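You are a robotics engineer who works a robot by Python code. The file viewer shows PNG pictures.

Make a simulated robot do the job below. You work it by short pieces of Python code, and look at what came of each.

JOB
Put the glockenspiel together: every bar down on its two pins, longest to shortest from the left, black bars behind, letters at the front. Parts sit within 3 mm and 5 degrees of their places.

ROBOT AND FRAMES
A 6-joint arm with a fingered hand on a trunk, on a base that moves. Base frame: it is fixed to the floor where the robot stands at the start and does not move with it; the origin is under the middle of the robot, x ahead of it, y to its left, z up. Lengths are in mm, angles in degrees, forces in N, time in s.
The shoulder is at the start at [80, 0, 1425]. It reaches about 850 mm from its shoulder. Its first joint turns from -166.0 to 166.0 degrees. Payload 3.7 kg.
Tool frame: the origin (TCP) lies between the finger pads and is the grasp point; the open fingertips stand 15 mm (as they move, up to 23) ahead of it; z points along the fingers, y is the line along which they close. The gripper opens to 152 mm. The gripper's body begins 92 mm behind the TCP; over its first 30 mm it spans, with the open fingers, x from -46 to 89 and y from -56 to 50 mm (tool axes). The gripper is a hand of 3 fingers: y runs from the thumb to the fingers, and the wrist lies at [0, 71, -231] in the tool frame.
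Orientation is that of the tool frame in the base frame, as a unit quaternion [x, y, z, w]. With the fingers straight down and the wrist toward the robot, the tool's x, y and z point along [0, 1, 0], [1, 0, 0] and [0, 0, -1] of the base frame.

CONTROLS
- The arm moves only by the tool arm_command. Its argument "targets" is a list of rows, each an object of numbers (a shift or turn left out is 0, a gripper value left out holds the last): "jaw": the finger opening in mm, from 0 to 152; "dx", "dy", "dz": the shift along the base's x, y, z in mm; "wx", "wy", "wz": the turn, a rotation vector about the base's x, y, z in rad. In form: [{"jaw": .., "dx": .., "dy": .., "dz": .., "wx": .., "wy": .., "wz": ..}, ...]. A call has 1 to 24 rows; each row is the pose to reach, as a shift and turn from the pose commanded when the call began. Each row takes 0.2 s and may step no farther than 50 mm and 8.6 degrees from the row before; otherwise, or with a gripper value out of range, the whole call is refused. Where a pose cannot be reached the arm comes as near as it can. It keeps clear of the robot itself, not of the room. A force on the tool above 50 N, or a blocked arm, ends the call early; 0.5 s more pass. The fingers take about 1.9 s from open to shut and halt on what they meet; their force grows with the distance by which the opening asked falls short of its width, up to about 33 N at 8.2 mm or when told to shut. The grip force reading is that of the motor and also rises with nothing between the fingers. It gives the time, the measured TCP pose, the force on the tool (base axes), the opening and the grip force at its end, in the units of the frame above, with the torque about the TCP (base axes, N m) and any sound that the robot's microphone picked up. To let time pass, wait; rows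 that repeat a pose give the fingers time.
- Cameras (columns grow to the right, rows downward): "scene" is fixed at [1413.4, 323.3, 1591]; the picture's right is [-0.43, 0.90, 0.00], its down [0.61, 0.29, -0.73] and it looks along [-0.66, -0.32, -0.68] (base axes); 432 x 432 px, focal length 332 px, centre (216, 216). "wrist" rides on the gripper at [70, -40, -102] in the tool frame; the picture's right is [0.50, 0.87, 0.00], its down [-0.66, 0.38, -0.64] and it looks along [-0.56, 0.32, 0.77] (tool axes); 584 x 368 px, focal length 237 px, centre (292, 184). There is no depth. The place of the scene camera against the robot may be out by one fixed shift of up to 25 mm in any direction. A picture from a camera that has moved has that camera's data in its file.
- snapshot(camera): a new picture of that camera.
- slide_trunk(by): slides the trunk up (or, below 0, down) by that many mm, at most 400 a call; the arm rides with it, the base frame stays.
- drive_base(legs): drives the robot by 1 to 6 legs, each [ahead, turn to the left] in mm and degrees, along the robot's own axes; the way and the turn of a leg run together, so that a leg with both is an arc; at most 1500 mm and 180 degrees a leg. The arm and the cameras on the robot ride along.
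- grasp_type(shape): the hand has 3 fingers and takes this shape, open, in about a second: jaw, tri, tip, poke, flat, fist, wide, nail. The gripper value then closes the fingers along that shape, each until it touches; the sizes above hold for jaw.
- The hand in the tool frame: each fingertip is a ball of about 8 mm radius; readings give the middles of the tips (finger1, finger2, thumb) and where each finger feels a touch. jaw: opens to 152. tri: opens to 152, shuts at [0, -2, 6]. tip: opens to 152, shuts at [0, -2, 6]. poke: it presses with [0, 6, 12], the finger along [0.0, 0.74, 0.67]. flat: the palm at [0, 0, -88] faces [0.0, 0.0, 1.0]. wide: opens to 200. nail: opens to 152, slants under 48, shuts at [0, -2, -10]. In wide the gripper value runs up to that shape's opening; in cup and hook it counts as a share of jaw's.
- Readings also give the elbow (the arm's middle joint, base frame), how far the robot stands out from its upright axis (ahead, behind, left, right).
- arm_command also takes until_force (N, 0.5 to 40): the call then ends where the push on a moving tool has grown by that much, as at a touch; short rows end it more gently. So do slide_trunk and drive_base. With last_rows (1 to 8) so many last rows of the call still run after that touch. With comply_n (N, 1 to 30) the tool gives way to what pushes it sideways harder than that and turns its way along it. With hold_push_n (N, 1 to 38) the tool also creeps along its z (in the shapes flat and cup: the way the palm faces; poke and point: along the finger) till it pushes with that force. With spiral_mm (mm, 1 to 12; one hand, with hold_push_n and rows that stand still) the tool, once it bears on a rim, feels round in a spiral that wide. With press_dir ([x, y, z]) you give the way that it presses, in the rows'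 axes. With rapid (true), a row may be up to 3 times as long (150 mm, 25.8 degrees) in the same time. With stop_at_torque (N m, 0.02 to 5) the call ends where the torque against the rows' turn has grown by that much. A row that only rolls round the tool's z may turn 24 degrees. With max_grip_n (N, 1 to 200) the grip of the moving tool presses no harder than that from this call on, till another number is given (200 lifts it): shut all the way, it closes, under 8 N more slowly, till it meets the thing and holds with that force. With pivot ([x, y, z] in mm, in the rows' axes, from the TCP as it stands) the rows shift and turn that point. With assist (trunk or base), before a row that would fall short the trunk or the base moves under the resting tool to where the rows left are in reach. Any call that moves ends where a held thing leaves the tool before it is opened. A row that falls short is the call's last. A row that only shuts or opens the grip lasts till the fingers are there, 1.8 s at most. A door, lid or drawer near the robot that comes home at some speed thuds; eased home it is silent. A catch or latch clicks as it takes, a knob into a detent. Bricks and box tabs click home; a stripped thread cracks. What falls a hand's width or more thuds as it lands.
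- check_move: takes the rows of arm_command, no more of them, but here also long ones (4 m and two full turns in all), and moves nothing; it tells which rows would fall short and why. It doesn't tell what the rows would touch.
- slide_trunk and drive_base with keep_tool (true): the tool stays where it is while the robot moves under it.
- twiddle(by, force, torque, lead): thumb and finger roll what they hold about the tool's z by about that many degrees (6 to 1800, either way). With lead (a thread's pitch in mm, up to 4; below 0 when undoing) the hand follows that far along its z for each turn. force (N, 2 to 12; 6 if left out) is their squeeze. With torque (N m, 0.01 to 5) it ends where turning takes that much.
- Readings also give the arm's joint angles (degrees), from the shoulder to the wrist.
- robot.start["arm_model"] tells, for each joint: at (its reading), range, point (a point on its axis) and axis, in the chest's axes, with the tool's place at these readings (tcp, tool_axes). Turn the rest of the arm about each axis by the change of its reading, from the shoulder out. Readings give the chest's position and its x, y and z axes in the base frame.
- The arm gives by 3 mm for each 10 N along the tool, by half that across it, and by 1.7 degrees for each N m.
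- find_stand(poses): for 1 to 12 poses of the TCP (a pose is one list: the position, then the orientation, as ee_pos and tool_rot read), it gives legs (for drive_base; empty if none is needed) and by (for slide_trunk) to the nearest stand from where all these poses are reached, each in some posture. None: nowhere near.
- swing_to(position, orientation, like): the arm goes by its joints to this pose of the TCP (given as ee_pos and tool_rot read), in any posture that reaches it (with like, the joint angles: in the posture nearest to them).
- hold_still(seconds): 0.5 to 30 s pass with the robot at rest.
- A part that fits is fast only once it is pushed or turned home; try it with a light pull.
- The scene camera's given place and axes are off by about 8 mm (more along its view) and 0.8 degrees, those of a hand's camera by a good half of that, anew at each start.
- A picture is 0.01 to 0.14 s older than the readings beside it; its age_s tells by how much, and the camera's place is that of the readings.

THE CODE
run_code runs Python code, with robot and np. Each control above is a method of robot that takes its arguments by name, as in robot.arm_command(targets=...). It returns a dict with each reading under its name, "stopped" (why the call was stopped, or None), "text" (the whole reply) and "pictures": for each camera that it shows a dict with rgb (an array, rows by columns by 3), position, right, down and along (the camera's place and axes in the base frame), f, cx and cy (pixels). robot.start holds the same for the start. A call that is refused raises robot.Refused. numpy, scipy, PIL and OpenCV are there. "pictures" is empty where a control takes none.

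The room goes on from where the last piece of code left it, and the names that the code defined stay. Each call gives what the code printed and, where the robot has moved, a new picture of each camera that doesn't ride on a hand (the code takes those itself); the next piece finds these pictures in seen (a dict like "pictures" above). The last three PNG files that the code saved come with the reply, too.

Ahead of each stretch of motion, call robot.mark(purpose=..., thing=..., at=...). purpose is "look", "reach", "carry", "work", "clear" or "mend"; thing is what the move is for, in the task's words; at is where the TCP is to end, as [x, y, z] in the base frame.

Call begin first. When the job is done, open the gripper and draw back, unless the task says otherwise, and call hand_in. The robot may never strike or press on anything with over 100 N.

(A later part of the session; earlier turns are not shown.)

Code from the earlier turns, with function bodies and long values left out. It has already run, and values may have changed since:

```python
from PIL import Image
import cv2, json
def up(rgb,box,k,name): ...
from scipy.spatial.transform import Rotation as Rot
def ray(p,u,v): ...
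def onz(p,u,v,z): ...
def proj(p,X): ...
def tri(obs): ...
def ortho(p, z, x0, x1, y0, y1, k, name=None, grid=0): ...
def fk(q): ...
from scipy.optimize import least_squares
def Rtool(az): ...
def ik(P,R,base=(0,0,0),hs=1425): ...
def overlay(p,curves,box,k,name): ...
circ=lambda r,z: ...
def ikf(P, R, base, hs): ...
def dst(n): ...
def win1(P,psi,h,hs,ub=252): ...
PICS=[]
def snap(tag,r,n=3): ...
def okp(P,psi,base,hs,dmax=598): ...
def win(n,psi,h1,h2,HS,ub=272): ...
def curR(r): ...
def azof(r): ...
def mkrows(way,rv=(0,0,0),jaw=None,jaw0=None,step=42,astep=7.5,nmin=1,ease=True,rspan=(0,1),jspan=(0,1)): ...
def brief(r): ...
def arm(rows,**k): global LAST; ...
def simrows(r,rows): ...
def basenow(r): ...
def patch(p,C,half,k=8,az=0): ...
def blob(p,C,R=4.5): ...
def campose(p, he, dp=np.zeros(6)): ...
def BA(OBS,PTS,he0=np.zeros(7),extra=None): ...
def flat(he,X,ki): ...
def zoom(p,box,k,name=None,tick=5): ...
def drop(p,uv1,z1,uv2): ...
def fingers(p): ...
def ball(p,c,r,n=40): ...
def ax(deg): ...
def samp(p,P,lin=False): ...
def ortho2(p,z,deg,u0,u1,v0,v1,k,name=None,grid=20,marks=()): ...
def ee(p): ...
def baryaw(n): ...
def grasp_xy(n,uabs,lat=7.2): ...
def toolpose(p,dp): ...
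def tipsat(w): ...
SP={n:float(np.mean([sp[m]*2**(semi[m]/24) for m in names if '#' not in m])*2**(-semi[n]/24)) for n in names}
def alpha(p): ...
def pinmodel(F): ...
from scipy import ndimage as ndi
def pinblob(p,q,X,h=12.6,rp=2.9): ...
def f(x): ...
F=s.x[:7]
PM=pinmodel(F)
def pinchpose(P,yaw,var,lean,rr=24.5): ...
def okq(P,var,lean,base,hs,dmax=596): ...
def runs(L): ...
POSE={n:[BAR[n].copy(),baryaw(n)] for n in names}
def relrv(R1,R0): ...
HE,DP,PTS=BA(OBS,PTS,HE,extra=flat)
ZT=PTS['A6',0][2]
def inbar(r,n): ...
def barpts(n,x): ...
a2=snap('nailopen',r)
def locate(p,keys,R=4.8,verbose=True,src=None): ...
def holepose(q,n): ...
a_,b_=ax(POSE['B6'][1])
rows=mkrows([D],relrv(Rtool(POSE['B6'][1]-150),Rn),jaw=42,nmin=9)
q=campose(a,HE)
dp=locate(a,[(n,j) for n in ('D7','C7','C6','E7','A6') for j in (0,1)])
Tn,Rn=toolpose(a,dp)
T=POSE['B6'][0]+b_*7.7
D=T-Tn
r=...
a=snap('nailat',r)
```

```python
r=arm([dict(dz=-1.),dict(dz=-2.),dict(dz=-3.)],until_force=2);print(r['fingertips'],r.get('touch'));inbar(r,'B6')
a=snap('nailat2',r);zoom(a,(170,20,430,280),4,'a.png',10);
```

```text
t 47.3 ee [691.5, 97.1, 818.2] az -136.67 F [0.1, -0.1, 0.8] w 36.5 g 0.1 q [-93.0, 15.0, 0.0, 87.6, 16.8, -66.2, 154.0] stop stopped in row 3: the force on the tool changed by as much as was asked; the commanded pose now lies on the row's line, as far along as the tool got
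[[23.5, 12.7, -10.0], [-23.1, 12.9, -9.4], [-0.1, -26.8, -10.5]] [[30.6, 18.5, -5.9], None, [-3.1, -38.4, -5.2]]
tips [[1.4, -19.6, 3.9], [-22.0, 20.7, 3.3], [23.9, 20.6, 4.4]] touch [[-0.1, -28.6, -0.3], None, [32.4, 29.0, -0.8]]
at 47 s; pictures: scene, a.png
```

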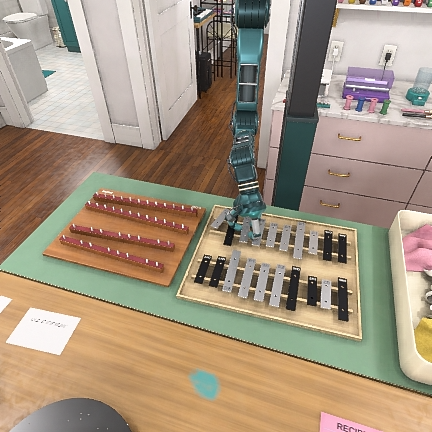

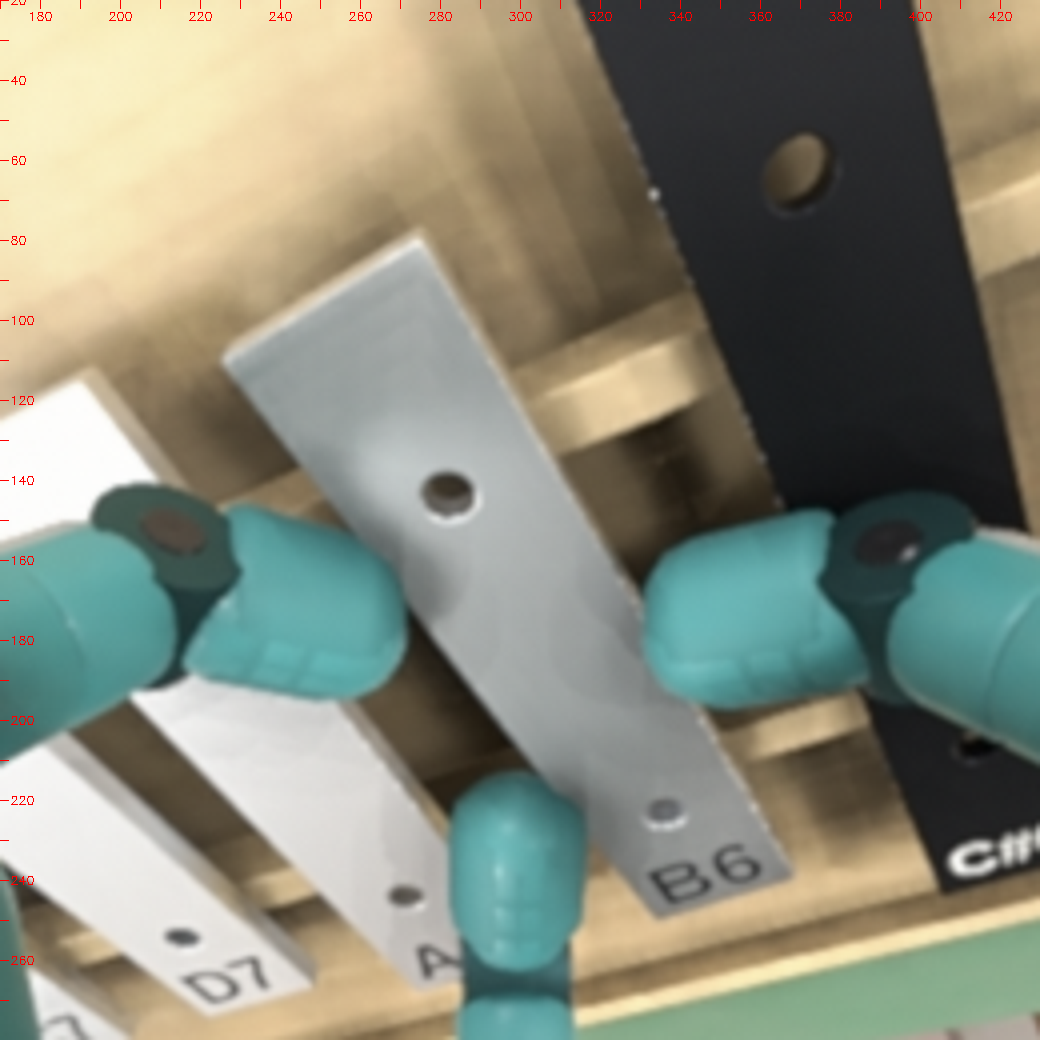

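```python
r=arm([dict(dz=-.7,jaw=0.),dict(dz=-.7,jaw=0.),dict(dz=-.7,jaw=0.)],max_grip_n=7);print(r['fingertips'],r.get('touch'));inbar(r,'B6')
a=snap('nailgrip',r);z1=zoom(a,(200,60,400,270),4,None,10)
Image.fromarray(z1).save('a.png')
```

```text
t 48.5 ee [691.6, 97.3, 817.9] az -136.67 F [-1.3, 0.9, 2.7] w 33.0 g 4.8 q [-93.0, 15.1, 0.0, 87.5, 16.7, -66.1, 154.0] stop None
[[21.9, 12.9, -9.8], [-19.8, 12.3, -10.8], [-0.1, -23.4, -10.2]] [[17.6, 10.8, -5.4], [-13.1, 13.0, -2.6], [4.5, -19.2, -2.7]]
tips [[0.6, -18.1, 3.4], [-19.7, 18.4, 4.4], [21.1, 19.1, 3.8]] touch [[0.3, -13.3, -1.0], [-17.0, 12.2, -3.8], [19.7, 13.0, -3.7]]
at 49 s; pictures: scene, a.png
```

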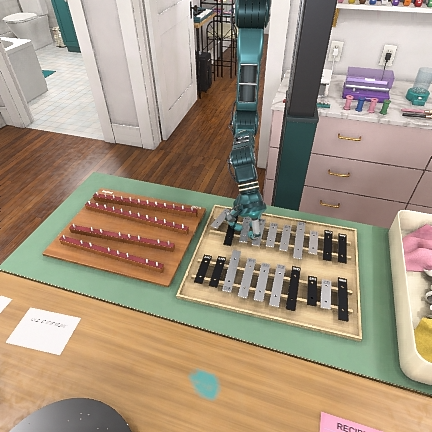

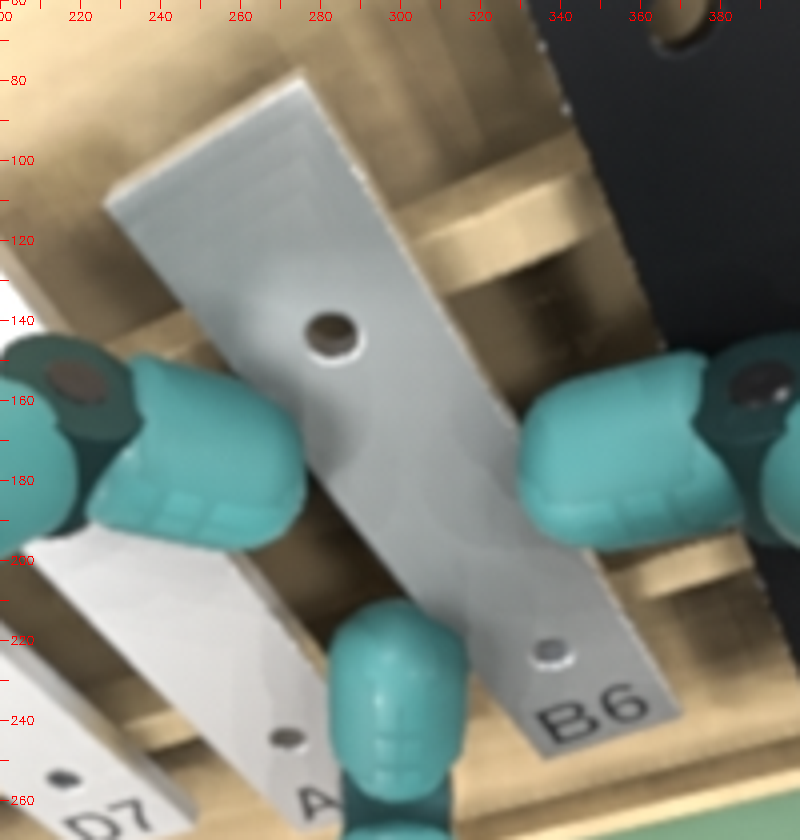

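```python
robot.mark(purpose='carry',thing='bar B6',at=[765,-280,842])
r=arm([dict(dz=3.),dict(dz=10.)]);print(r['fingertips'],r.get('touch'));inbar(r,'B6')
a=snap('naillift',r);zoom(a,(200,60,400,270),5,'a.png',10);
```

```text
t 49.3 ee [691.6, 96.6, 825.0] az -136.67 F [0.3, 1.0, -0.1] w 32.2 g 4.6 q [-93.0, 15.3, 0.0, 89.1, 16.5, -67.9, 154.5] stop None
[[21.9, 12.9, -9.8], [-18.8, 10.4, -12.0], [0.1, -23.4, -11.1]] [[17.2, 12.4, -1.7], [-11.9, 12.0, -3.2], [4.9, -17.0, -2.8]]
tips [[0.4, -18.8, 10.5], [-17.7, 17.7, 12.7], [21.0, 18.2, 11.8]] touch [[-1.5, -14.5, 2.4], [-15.7, 11.0, 3.9], [17.9, 10.9, 3.5]]
at 49 s; pictures: scene, a.png
```

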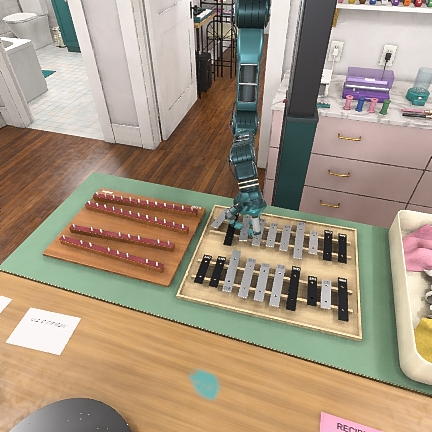

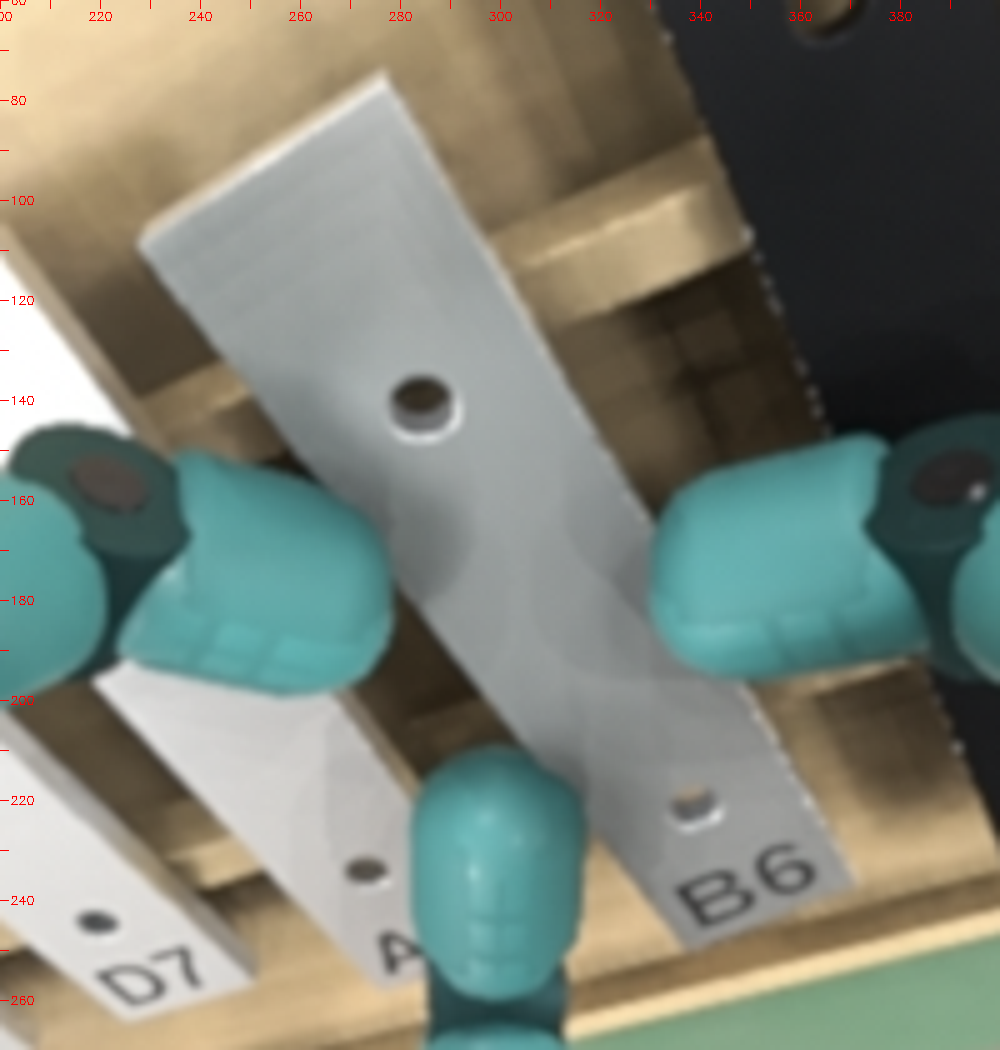

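```python
def arch(D,h_up,h_dn=None,n=60):
    """shifts from start to D; rises h_up over the start first, comes down onto the end"""
    D=np.array(D,float);L=np.hypot(D[0],D[1]);zt=max(h_up,D[2]+(h_dn or 0))
    from scipy.interpolate import BSpline
    e=D*[1,1,0]/max(L,1e-6);k=min(L*.3,70)
    P=np.array([[0,0,0],[0,0,zt],e*k+[0,0,zt],D*[1,1,0]-e*k+[0,0,zt],D*[1,1,0]+[0,0,zt],D])
    return BSpline(np.r_[0,0,0,.25,.5,.75,1,1,1],P,2)(np.linspace(0,1,n))[1:]
FU,FV=ax(F[2])
c=(PM['B6',0]+PM['B6',1])/2;T=c+FV*7;T[2]=857
D=T-ee(a);rows=mkrows(arch(D,50,16),relrv(Rtool(F[2]-150),curR(r)),step=40,rspan=(.1,.85))
print(len(rows),simrows(r,rows)[-1],robot.check_move(targets=rows)['text'])
if robot.check_move(targets=rows)['text'].startswith('every'):
    r=arm(rows);print(r['fingertips'],r.get('touch'))
    a=snap('hovB6',r,4);q=campose(a,HE)
    overlay(q,[(np.array(list(PM.values())),(0,0,255)),(np.array(list(PM.values()))+[0,0,12.6],(0,200,0))],(0,0,584,368),2,'a.png')
    zoom(a,(190,20,470,280),4,'b.png',10)
```

```text
13 (562, [-44, 37, 0, 58, 37, -81, 111]) every row is in reach
fingertips at the last pose, as now bent (base frame): [[767.0, -305.0, 868.0], [743.0, -272.0, 869.0], [782.0, -266.0, 869.0]]
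t 52.4 ee [764.9, -280.4, 860.0] az -141.59 F [-0.7, 0.1, 0.6] w 31.7 g 4.8 q [-44.1, 37.5, 0.0, 58.8, 37.3, -81.2, 111.0] stop None
[[21.8, 13.3, -9.6], [-18.8, 10.4, -12.0], [0.0, -22.8, -11.1]] [[16.6, 12.1, -1.7], [-11.3, 12.0, -2.4], [4.8, -17.2, -2.7]]
at 52 s; pictures: scene, a.png, b.png
```

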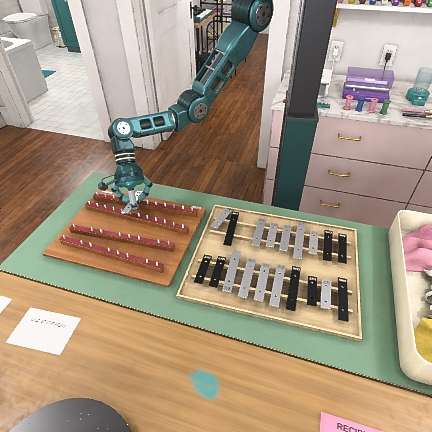

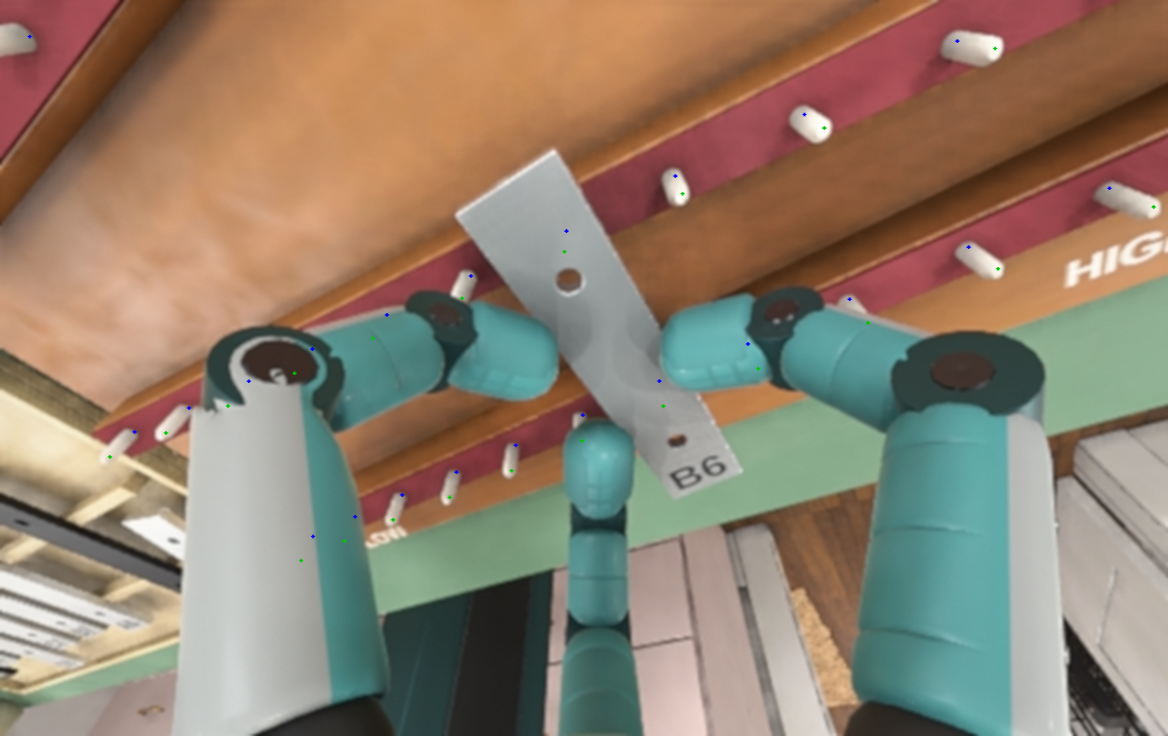

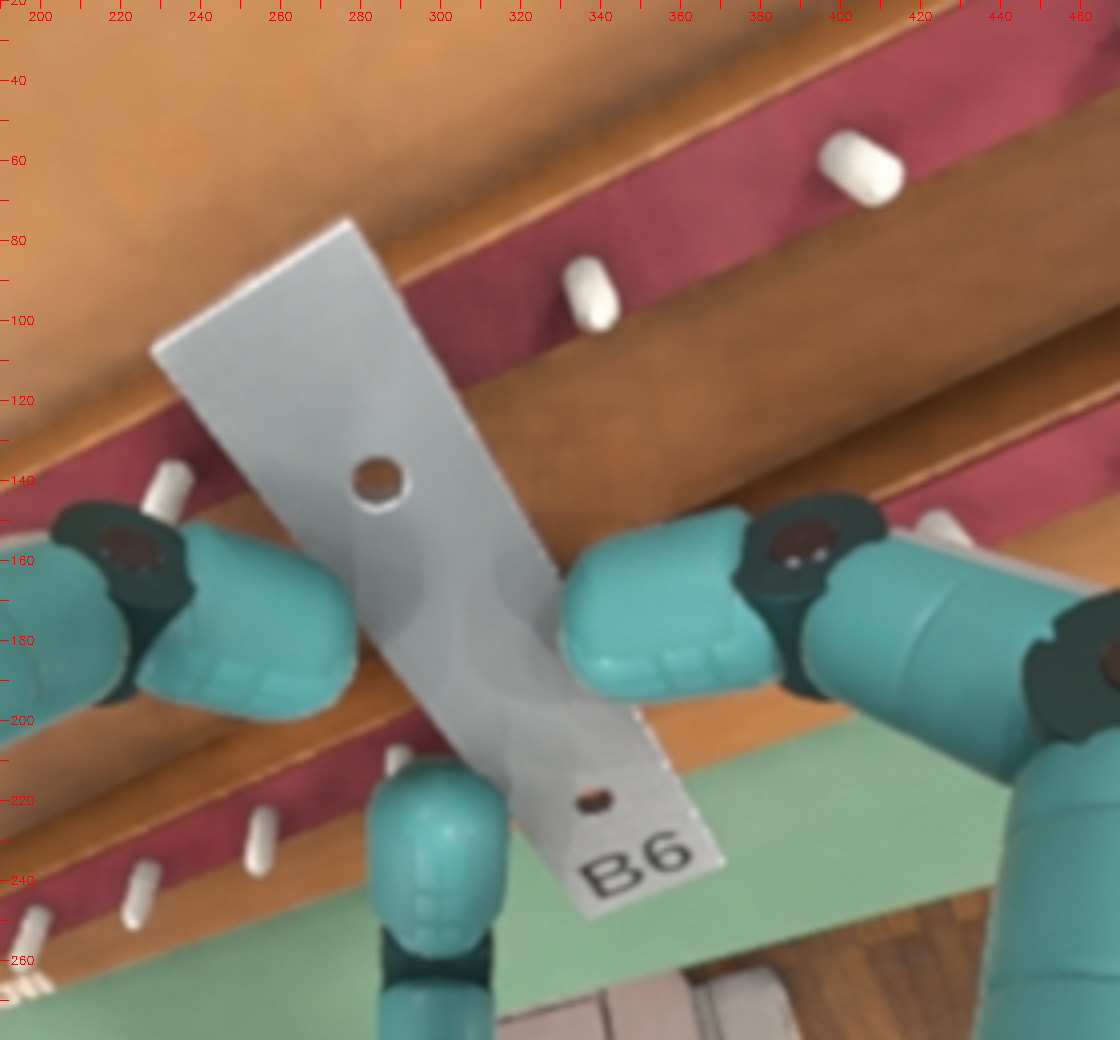

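```python
def lin(p):
    if 'lin' not in p: p['lin']=(p['rgb'].astype(np.float32)/255)**1.5
    return p['lin']
def px(p,uv):
    uv=np.asarray(uv,np.float32)-.5;sh=uv.shape[:-1];m=uv.reshape(-1,sh[-1],2) if len(sh)>1 else uv[None]
    return cv2.remap(lin(p),m[...,0],m[...,1],cv2.INTER_CUBIC,borderMode=cv2.BORDER_REPLICATE).reshape(*sh,3)
_t=np.linspace(0,2*np.pi,48,endpoint=False);_c=np.stack([np.cos(_t),np.sin(_t),0*_t],1)
_d=np.linspace(0,2*np.pi,24,endpoint=False);DIRS=np.stack([np.cos(_d),np.sin(_d)],1)
PS=np.array([2.8,12.6,3.,1.9])  # radius, height, taper length, tip radius
def pinpts(S,z0=0): return np.vstack([_c*S[0]+[0,0,z0],_c*S[0]+[0,0,S[1]-S[2]],_c*S[3]+[0,0,S[1]]])
PLACED=[]
def pinedges(p,q,X,S,rng=3.,z0=0):
    if (X-q['position'])@q['along']<40: return []
    uv=proj(q,X+pinpts(S,z0))
    if uv[:,0].min()<4 or uv[:,1].min()<4 or uv[:,0].max()>580 or uv[:,1].max()>364: return []
    h=uv@DIRS.T;sp_=uv[h.argmax(0)];t=np.arange(-rng-1.5,rng+1.51,.25)
    pr=px(p,sp_[:,None]+t[None,:,None]*DIRS[:,None]);out=[]
    for j in range(len(DIRS)):
        c=pr[j];g=-np.gradient(ndi.gaussian_filter1d(c[:,2]+c[:,1]*.5,1.5));i=6+g[6:-6].argmax()
        if i<=6 or i>=len(t)-7: continue
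        ci,co=c[i-6],c[i+6]
        if not(.72<ci[1]/ci[0]<1.04 and .55<ci[2]/ci[0]<1.02 and ci[1]>.2): continue
        if not(co[1]<.7*co[0] or co.max()<.13): continue
        if ci[2]<co[2]*1.8: continue
        e=t[i]+.25*.5*(g[i-1]-g[i+1])/(g[i-1]-2*g[i]+g[i+1])
        out.append((j,sp_[j]@DIRS[j]+e))
    return out if len(out)>=10 else []
def pinres(q,X,S,ed,z0=0):
    j=[e[0] for e in ed];return (proj(q,X+pinpts(S,z0))@DIRS[j].T).max(0)-np.array([e[1] for e in ed])
def fitframe(ips,F,PS,dps,verbose=True):
    for it,rng in enumerate((4,2.5,2)):
        M=pinmodel(F);E={i:{k:e for k,X in M.items() for e in [pinedges(PICS[i],campose(PICS[i],HE,dps[i]),X,PS,rng)] if e} for i in ips}
        def f(x):
            M=pinmodel(x[:7]);res=[(x[7:11]-[2.8,12.6,3,1.9])/1.5,x[6:7]/.3]
            for j,i in enumerate(ips):
                dp=x[11+6*j:17+6*j];q=campose(PICS[i],HE,dp);res.append((dp-DP.get(i,np.zeros(6)))/(np.r_[[.6]*3,[.0018]*3]*(.5 if i in DP else 1)))
                res+=[pinres(q,M[k],x[7:11],e)/.6 for k,e in E[i].items()]
            return np.concatenate(res)
        s=least_squares(f,np.r_[F,PS,np.concatenate([dps[i] for i in ips])],loss='soft_l1',x_scale='jac');F,PS=s.x[:7],s.x[7:11];dps={i:s.x[11+6*j:17+6*j] for j,i in enumerate(ips)}
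    if verbose:
        print('F',F.round(2).tolist(),'PS',PS.round(2))
        for i in ips: print(i,PICS[i]['tag'],len(E[i]),dps[i][:3].round(2),np.degrees(dps[i][3:]).round(2),'rms',np.sqrt(np.mean(np.concatenate([pinres(campose(PICS[i],HE,dps[i]),pinmodel(F)[k],PS,e) for k,e in E[i].items()] or [[0]])**2)).round(2))
    return F,PS,dps,E
ih=len(PICS)-1;ips=[3,4,5,ih]
F,PS,dps,E=fitframe(ips,F,PS,{i:DP.get(i,np.zeros(6)) for i in ips});PM=pinmodel(F)
def drawpins(im,q,box,k,keys=None):
    for kk,X in PM.items():
        if (X-q['position'])@q['along']<40 or (keys and kk not in keys): continue
        uv=proj(q,X+pinpts(PS));
        if np.abs(uv).max()>900: continue
        cv2.polylines(im,[cv2.convexHull((((uv-box[:2])*k-.5)*16).astype(np.int32))],True,(0,255,0),1,cv2.LINE_AA,4)
    return im
q=campose(PICS[ih],HE,dps[ih]);box=(190,0,584,280)
Image.fromarray(drawpins(zoom(PICS[ih],box,3,None,20),q,box,3)).save('a.png')
box=(380,0,520,90);Image.fromarray(drawpins(zoom(PICS[ih],box,9,None,20),q,box,9)).save('b.png')
for k,e in E[ih].items():
    s=least_squares(lambda d:pinres(q,PM[k]+[d[0],d[1],0],PS,e),[0,0],loss='soft_l1',f_scale=.4);print(k,len(e),s.x.round(2))
```

```text
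F [739.08, -96.39, 8.02, 32.07, 164.9, 838.51, 0.19] PS [ 2.38 13.74  2.16  1.09]
3 sweep2 23 [-0.87  0.03 -0.13] [ 0.02 -0.04  0.  ] rms 0.18
4 overB6 2 [ 0.28  0.51 -0.35] [ 0.06 -0.03 -0.  ] rms 0.19
5 nearB6 1 [ 0.59 -0.23  0.17] [ 0.02 -0.01 -0.01] rms 0.38
24 hovB6 12 [ 0.11 -0.28  0.  ] [-0.09 -0.02  0.05] rms 0.22
('C6', 1) 11 [ 0.05 -0.07]
('D6', 1) 19 [-0.03 -0.05]
('E6', 0) 20 [-0.02 -0.09]
('F6', 0) 24 [-0.12  0.06]
('G6', 0) 24 [-0.1  0.2]
('A6', 0) 11 [0.04 0.26]
('A6', 1) 12 [ 0.05 -0.14]
('C7', 1) 21 [ 0.07 -0.05]
('D7', 0) 10 [0.05 0.04]
('D7', 1) 24 [-0.04 -0.01]
('E7', 0) 22 [0.05 0.05]
('E7', 1) 24 [-0.02 -0.02]
at 52 s; pictures: a.png, b.png
```

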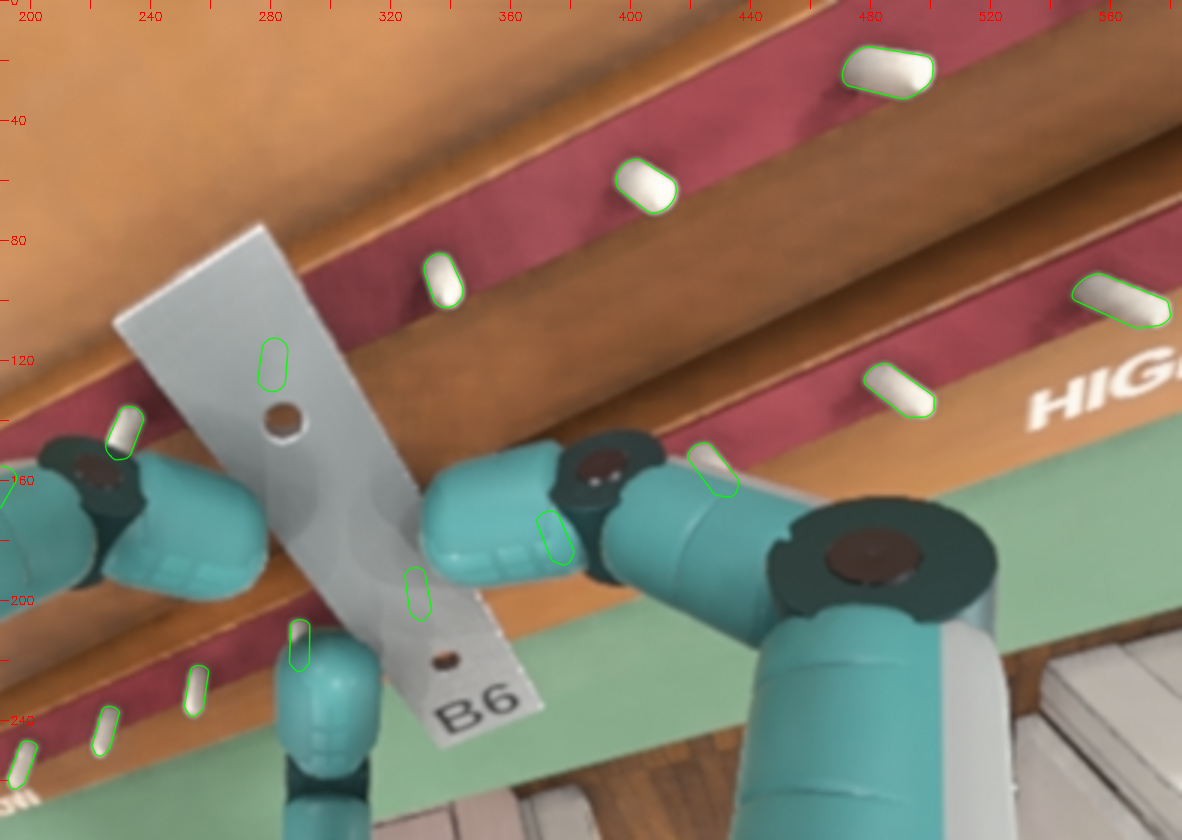

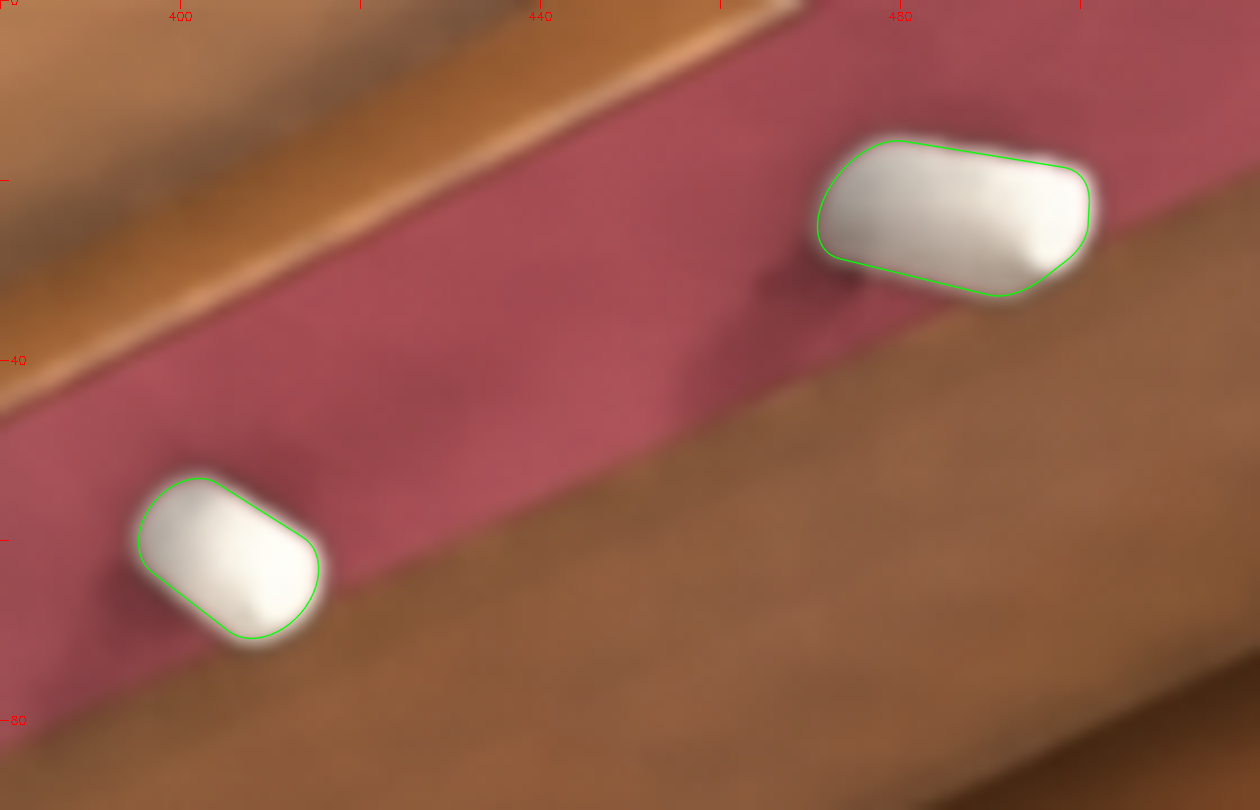

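```python
BS=np.array([24.6,4.2,1/0.552,3.3])  # width, thickness, length/hole spacing, hole radius
def barR(x): return Rot.from_euler('ZYX',x[3:6],degrees=True).as_matrix()
def barsamples(q,n,x,B,lay=None):
    """outline points (bar coords -> world) with a tangent each; lay fixes the layout"""
    W,T,L,RH=B[0]/2,B[1],SP[n]*B[2]/2,B[3];R=barR(x);c=R.T@(q['position']-x[:3])
    if lay is None:
        lay=[]
        for s in (1,-1):
            lay+=[('s',s,t,c[1]*s>W) for t in np.linspace(-.94,.94,36)]+[('e',s,t,c[0]*s>L) for t in np.linspace(-.78,.78,12)]
            a0=np.arctan2(c[1],c[0]-s*SP[n]/2);lay+=[('h',s,a0+t,False) for t in np.radians(np.linspace(-60,60,9))]
    P=[];Tg=[];N=[]
    for k,s,t,lo in lay:
        if k=='s': P.append((t*L,s*W,-T*lo));Tg.append((1,0,0));N.append((0,s,0))
        elif k=='e': P.append((s*L,t*W,-T*lo));Tg.append((0,1,0));N.append((s,0,0))
        else: P.append((s*SP[n]/2+RH*np.cos(t),RH*np.sin(t),0));Tg.append((-np.sin(t),np.cos(t),0));N.append((-np.cos(t),-np.sin(t),0))
    return x[:3]+np.array(P)@R.T,np.array(Tg)@R.T,np.array(N)@R.T,lay
def fingermask(p):
    if 'fm' not in p:
        c=p['rgb'].astype(float);m=(c[...,1]>c[...,0]*1.28+4)&(c[...,2]>c[...,0]*1.25+4)&(c[...,2]>c[...,1]*.85)
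        p['fm']=ndi.binary_dilation(ndi.binary_opening(m,iterations=1),iterations=4)
    return p['fm']
def baredges(p,q,n,x,B,rng):
    P,Tg,N,lay=barsamples(q,n,x,B);uv=proj(q,P);tg=proj(q,P+Tg*.1)-uv;tg/=np.linalg.norm(tg,axis=1)[:,None]
    nm=np.stack([-tg[:,1],tg[:,0]],1);nm*=np.sign(((proj(q,P+N*.1)-uv)*nm).sum(1))[:,None]
    t=np.arange(-rng-1,rng+1.01,.25);fm=fingermask(p);out=[]
    pr=[px(p,uv[:,None]+t[None,:,None]*nm[:,None]+o*tg[:,None]) for o in(-1,0,1)]
    for j in range(len(P)):
        u,v=uv[j]
        if not(5<u<579 and 5<v<363) or fm[int(v),int(u)]: continue
        c=pr[1][j] if lay[j][0]=='h' else (pr[0][j]+pr[1][j]+pr[2][j])/3
        g=np.linalg.norm(np.gradient(ndi.gaussian_filter1d(c,1.5,axis=0),axis=0),axis=1)*4
        pk=[i for i in range(4,len(t)-4) if g[i]>=g[i-1] and g[i]>g[i+1] and g[i]>.012]
        if not pk: continue
        i=max(pk,key=lambda i:g[i]*np.exp(-.5*(t[i]/(rng*.9))**2))
        e=t[i]+.25*.5*(g[i-1]-g[i+1])/(g[i-1]-2*g[i]+g[i+1]);sg=.3+.012/g[i]+(.25 if lay[j][3] else 0)
        out.append((lay[j],nm[j],uv[j]@nm[j]+e,sg,uv[j]+e*nm[j]))
    return out
def barres(q,n,x,B,ed):
    P=barsamples(q,n,x,B,[e[0] for e in ed])[0]
    return ((proj(q,P)*np.array([e[1] for e in ed])).sum(1)-[e[2] for e in ed])/[e[3] for e in ed]
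def fitbar(p,q,n,x0,prior,rngs=(5,3,2,1.5),B=None):
    B=BS if B is None else B;x=np.array(x0,float)
    for rng in rngs:
        ed=baredges(p,q,n,x,B,rng)
        s=least_squares(lambda y:np.r_[barres(q,n,y,B,ed),(y-x0)/prior],x,loss='cauchy',f_scale=max(1.,rng/1.5),x_scale='jac');x=s.x
    return x,ed,np.sqrt(np.diag(np.linalg.inv(s.jac.T@s.jac)))
def drawbar(im,q,n,x,box,k,ed=None,col=(255,0,255)):
    P=barsamples(q,n,x,BS)[0];f=lambda w_:tuple((((w_-box[:2])*k-.5)*16).astype(int).tolist())
    for w_ in proj(q,P): cv2.circle(im,f(w_),16,col,-1,cv2.LINE_AA,4)
    for e in ed or []: cv2.circle(im,f(e[4]),14,(255,255,0),-1,cv2.LINE_AA,4)
    return im
# sizes from flat bars
flatset=[(5,'B6'),(5,'C#6'),(5,'E7'),(5,'A6'),(6,'B6'),(7,'B6'),(13,'A6'),(18,'B6'),(18,'C#6'),(18,'E7'),(19,'B6'),(20,'B6'),(21,'B6')]
print([(i,p['tag']) for i,p in enumerate(PICS)][10:])
for i,n in flatset:
    p=PICS[i];dp=DP[i] if i in DP else locate(p,[(m,j) for m in ('D7','C7','C6','E7') for j in (0,1)],verbose=False);q=campose(p,HE,dp)
    x0=np.r_[POSE[n][0][:2],ZT,POSE[n][1],0,0] if i>13 else np.r_[((PTS[n,0]+PTS[n,1])/2)[:2],ZT,baryaw(n),0,0]
    x,ed,sd=fitbar(p,q,n,x0,np.array([3,3,.01,3,.01,.01]))
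    s=least_squares(lambda y:np.r_[barres(q,n,np.r_[y[0],y[1],ZT,y[2],0,0],np.r_[y[3],BS[1],y[4],y[5]],ed),(y[5]-3.3)/2,(y[4]-BS[2])/.1],np.r_[x[[0,1,3]],BS[[0,2,3]]],loss='cauchy',x_scale='jac')
    x6,_,sd=fitbar(p,q,n,x,np.array([3,3,3,3,5,5]),(2,1.5))
    print(i,n,len(ed),'W,L/S,RH',s.x[3:].round(3),'free z,pitch,roll',(x6[2]-ZT).round(2),x6[4:].round(2))
```

```text
[(10, 'liftB6'), (11, 'backB6'), (12, 'upB6'), (13, 'pre2B6'), (14, 'at2B6'), (15, 'grip2B6'), (16, 'lift2B6'), (17, 'up2B6'), (18, 'nailopen'), (19, 'nailpre'), (20, 'nailat'), (21, 'nailat2'), (22, 'nailgrip'), (23, 'naillift'), (24, 'hovB6')]
5 B6 114 W,L/S,RH [23.98   1.801  3.375] free z,pitch,roll -2.64 [ 1.16 -0.56]
5 C#6 113 W,L/S,RH [24.232  1.8    3.176] free z,pitch,roll -1.18 [0.05 0.08]
5 E7 114 W,L/S,RH [24.853  1.79   3.318] free z,pitch,roll 0.15 [-1.15 -1.55]
5 A6 114 W,L/S,RH [22.993  1.8    3.96 ] free z,pitch,roll -2.61 [ 1.03 -4.74]
6 B6 107 W,L/S,RH [24.723  1.808  3.199] free z,pitch,roll 0.09 [-0.3   0.67]
7 B6 106 W,L/S,RH [24.701  1.809  3.184] free z,pitch,roll 0.16 [-0.32  0.08]
13 A6 96 W,L/S,RH [24.644  1.806  3.186] free z,pitch,roll -0.07 [ 0.41 -0.16]
18 B6 114 W,L/S,RH [24.771  1.809  3.203] free z,pitch,roll 0.35 [-0.33 -0.19]
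18 C#6 91 W,L/S,RH [24.551  1.796  3.387] free z,pitch,roll -0.22 [-0.37 -0.24]
18 E7 97 W,L/S,RH [23.7    1.799  3.656] free z,pitch,roll -4.38 [2.43 0.95]
19 B6 100 W,L/S,RH [24.826  1.804  3.227] free z,pitch,roll 0.1 [-0.43  1.18]
20 B6 92 W,L/S,RH [24.48   1.805  3.225] free z,pitch,roll -0.26 [-0.06  0.18]
21 B6 92 W,L/S,RH [24.448  1.806  3.155] free z,pitch,roll -0.16 [-0.13  0.04]
at 52 s; pictures: none, as the robot has not moved
```

```python
BS=np.array([25.0,4.2,1.8,3.4])
_bs0=barsamples
def barsamples(q,n,x,B,lay=None):
    if lay is None:
        lay=_bs0(q,n,x,B)[3]
        if '#' not in n: lay=[(k,s,t,lo and k=='e') for k,s,t,lo in lay]
    return _bs0(q,n,x,B,lay)
def fitbar(p,q,n,x0,prior,rngs=(5,3,2,1.5),B=None):
    B=BS if B is None else B;x=np.r_[np.array(x0,float),0]
    for rng in rngs:
        ed=baredges(p,q,n,x[:6],B,rng);sg=np.array([e[3] for e in ed])
        s=least_squares(lambda y:np.r_[barres(q,n,y[:6],B,ed)+y[6]/sg,(y[:6]-x0)/prior,y[6]/.15],x,loss='cauchy',f_scale=max(1.,rng/1.5),x_scale='jac');x=s.x
    return x[:6],ed,np.r_[np.sqrt(np.diag(np.linalg.inv(s.jac.T@s.jac)))[:6],x[6],np.median(np.abs(s.fun[:len(ed)]))]
for i,n in flatset:
    p=PICS[i];dp=DP[i] if i in DP else locate(p,[(m,j) for m in ('D7','C7','C6','E7') for j in (0,1)],verbose=False);q=campose(p,HE,dp)
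    x0=np.r_[POSE[n][0][:2],ZT,POSE[n][1],0,0] if i>13 else np.r_[((PTS[n,0]+PTS[n,1])/2)[:2],ZT,baryaw(n),0,0]
    x,ed,sd=fitbar(p,q,n,x0,np.array([3,3,.01,3,.01,.01]));x6,_,sd=fitbar(p,q,n,x,np.array([3,3,3,3,5,5]),(2,1.5))
    print(i,n,len(ed),'free-flat',(x6-x).round(2),'bloom',sd[6].round(2))
def holes(n,x,z=0):
    R=barR(x);return np.array([x[:3]+R@[s*SP[n]/2,0,z] for s in(-1,1)])
p=PICS[ih];q=campose(p,HE,dps[ih]);Tn,Rn=toolpose(p,dps[ih])
x0=np.r_[Tn-FV*7.3+[0,0,6.5],F[2],0,0]
x,ed,sd=fitbar(p,q,'B6',x0,np.array([3,3,2,3,4,5]),(7,5,3,2,1.5));print(x.round(2),sd.round(2))
print('in tool',(Rn.T@(x[:3]-Tn)).round(2))
for j,h in enumerate(holes('B6',x,-4.2)): e=PM['B6',j]-h;print('hole',j,'to pin along',(e@FU).round(2),'left',(e@FV).round(2),'height over felt',(-e[2]).round(2))
box=(210,60,390,260);Image.fromarray(drawbar(zoom(p,box,6,None,20),q,'B6',x,box,6,ed)).save('a.png')
```

```text
5 B6 114 free-flat [-0.55  0.62 -1.71  0.19  0.5  -0.9 ] bloom 0.45
5 C#6 113 free-flat [ 0.7  -0.25  2.59 -0.21 -0.99 -0.84] bloom -0.68
5 E7 114 free-flat [-0.1   0.2   0.55  0.32 -1.07 -2.66] bloom 0.15
5 A6 114 free-flat [-0.2   0.23 -0.4  -0.23 -0.32 -0.51] bloom 0.29
6 B6 107 free-flat [-0.08  0.15 -0.56  0.04  0.18 -2.17] bloom 0.6
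7 B6 106 free-flat [-0.04  0.1  -0.32 -0.03  0.04 -2.3 ] bloom 0.65
13 A6 99 free-flat [ 0.02 -0.06 -0.21 -0.01  0.07  2.04] bloom 0.44
18 B6 114 free-flat [-0.24  0.18 -0.97  0.11  0.45 -2.56] bloom 0.55
18 C#6 92 free-flat [-0.12 -0.06 -0.47 -0.    0.15  0.04] bloom -0.29
18 E7 99 free-flat [-1.02 -1.05 -2.18 -0.21  0.54 -0.28] bloom 0.52
19 B6 99 free-flat [-0.31  0.13 -0.89  0.08  0.21 -0.24] bloom 0.51
20 B6 93 free-flat [-0.31  0.15 -0.57 -0.02  0.01 -1.08] bloom 0.63
21 B6 93 free-flat [-0.08  0.03 -0.1  -0.09 -0.26 -1.25] bloom 0.56
[ 7.6407e+02 -2.8914e+02  8.6194e+02  8.6000e+00 -4.2000e-01  7.8700e+00] [0.25 0.16 0.59 0.1  0.29 1.04 0.88 0.35]
in tool [ 6.27  5.97 -2.2 ]
hole 0 to pin along 2.11 left 1.68 height over felt 19.04
hole 1 to pin along 2.12 left 1.04 height over felt 19.51
at 52 s; pictures: a.png
```

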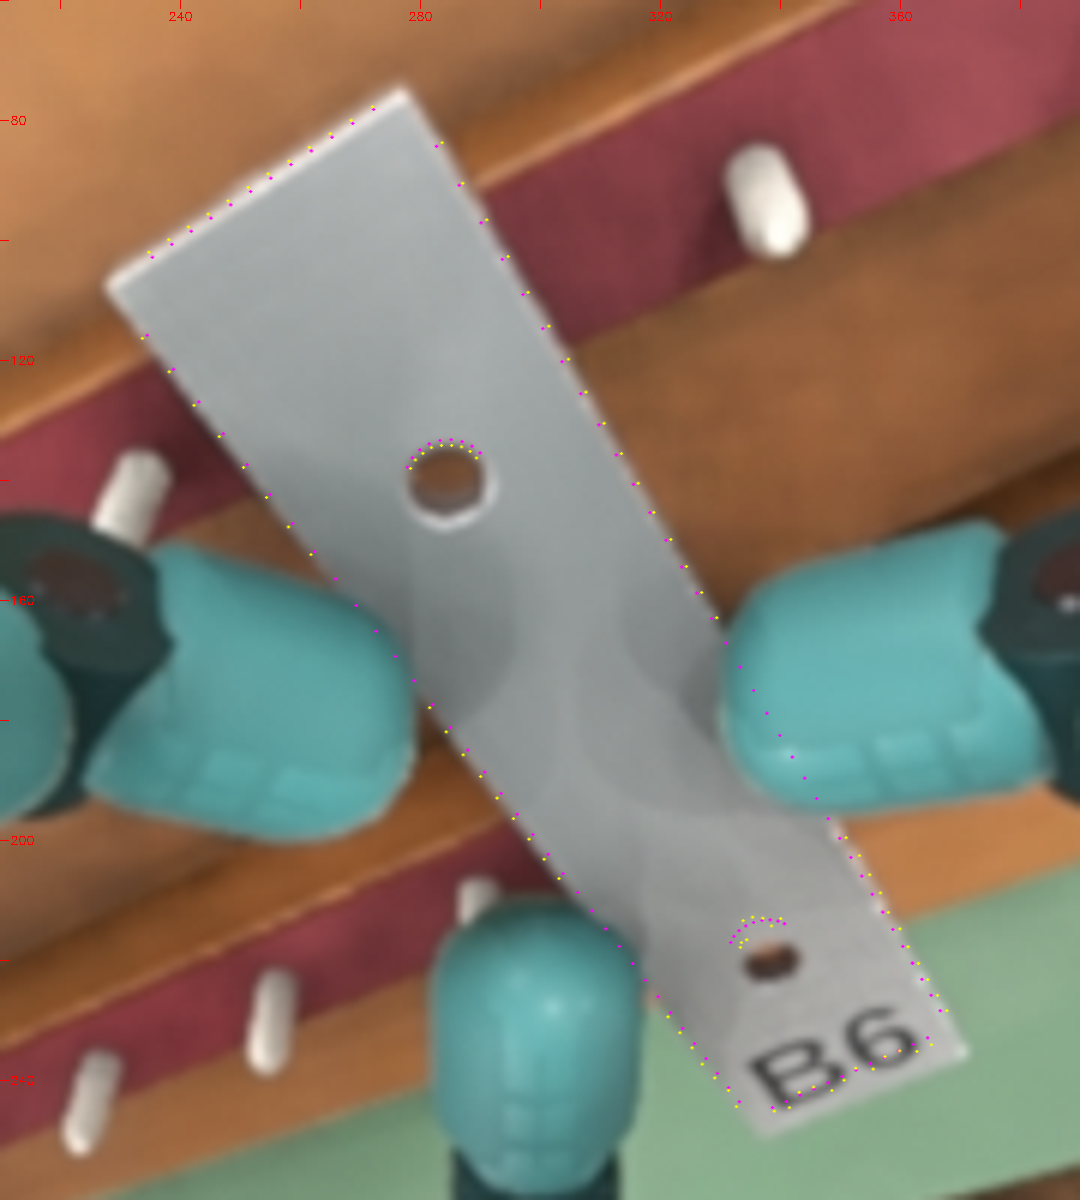

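```python
def baredges(p,q,n,x,B,rng,lum=1.):
    P,Tg,N,lay=barsamples(q,n,x,B);uv=proj(q,P);tg=proj(q,P+Tg*.1)-uv;tg/=np.linalg.norm(tg,axis=1)[:,None]
    nm=np.stack([-tg[:,1],tg[:,0]],1);nm*=np.sign(((proj(q,P+N*.1)-uv)*nm).sum(1))[:,None]
    t=np.arange(-rng-1,rng+1.01,.25);fm=fingermask(p);out=[]
    pr=[px(p,uv[:,None]+t[None,:,None]*nm[:,None]+o*tg[:,None]) for o in(-1,0,1)]
    for j in range(len(P)):
        u,v=uv[j]
        if not(5<u<579 and 5<v<363) or fm[int(v),int(u)]: continue
        c=pr[1][j] if lay[j][0]=='h' else (pr[0][j]+pr[1][j]+pr[2][j])/3
        m=c.mean(1,keepdims=True);wl=lum if not(lay[j][0]=='e' and lay[j][1]==-1 and rng>1.6) else 0
        if lay[j][0]=='h' and '#' not in n: wl=max(wl,.5)
        c=(c-m)+wl*m
        g=np.linalg.norm(np.gradient(ndi.gaussian_filter1d(c,1.5,axis=0),axis=0),axis=1)*4
        pk=[i for i in range(4,len(t)-4) if g[i]>=g[i-1] and g[i]>g[i+1] and g[i]>.01]
        if not pk: continue
        i=max(pk,key=lambda i:g[i]*np.exp(-.5*(t[i]/(rng*1.0))**2))
        if lay[j][3]: i=max(k for k in pk if g[k]>.6*g[i] and t[k]<t[i]+3)
        e=t[i]+.25*.5*(g[i-1]-g[i+1])/(g[i-1]-2*g[i]+g[i+1]);sg=.3+.012/g[i]+(.15 if lay[j][3] else 0)
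        out.append((lay[j],nm[j],uv[j]@nm[j]+e,sg,uv[j]+e*nm[j]))
    return out
def fitbar(p,q,n,x0,prior,rngs=(8,5,3,2,1.5),B=None,xs=None):
    B=BS if B is None else B;b0=-.3 if '#' in n else .45;x=np.r_[np.array(x0 if xs is None else xs,float),b0]
    for rng in rngs:
        ed=baredges(p,q,n,x[:6],B,rng,1. if rng<2.5 else (.3 if '#' in n else .1));sg=np.array([e[3] for e in ed])
        s=least_squares(lambda y:np.r_[barres(q,n,y[:6],B,ed)+y[6]/sg,(y[:6]-x0)/prior,(y[6]-b0)/.1],x,loss='soft_l1' if rng>2.5 else 'cauchy',f_scale=max(1.,rng/1.5),x_scale='jac');x=s.x
    return x[:6],ed,np.r_[np.sqrt(np.diag(np.linalg.inv(s.jac.T@s.jac)))[:6],x[6],np.median(np.abs(s.fun[:len(ed)]))]
np.set_printoptions(suppress=True,linewidth=200)
x,ed,sd=fitbar(p,q,'B6',x0,np.array([3,3,2,3,4,5]));print(x.round(2),sd.round(2))
print('in tool',(Rn.T@(x[:3]-Tn)).round(2))
for j,h in enumerate(holes('B6',x,-4.2)): e=PM['B6',j]-h;print('hole',j,'to pin along',(e@FU).round(2),'left',(e@FV).round(2),'height over felt',(-e[2]).round(2))
box=(210,60,390,260);Image.fromarray(drawbar(zoom(p,box,6,None,20),q,'B6',x,box,6,ed)).save('a.png')
```

```text
[ 764.97 -289.99  865.31    8.85    0.39    4.86] [0.18 0.11 0.41 0.09 0.25 0.77 0.39 0.29]
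in tool [ 7.5   5.79 -5.57]
hole 0 to pin along 1.4 left 3.02 height over felt 22.84
hole 1 to pin along 1.41 left 2.09 height over felt 22.4
at 52 s; pictures: a.png
```

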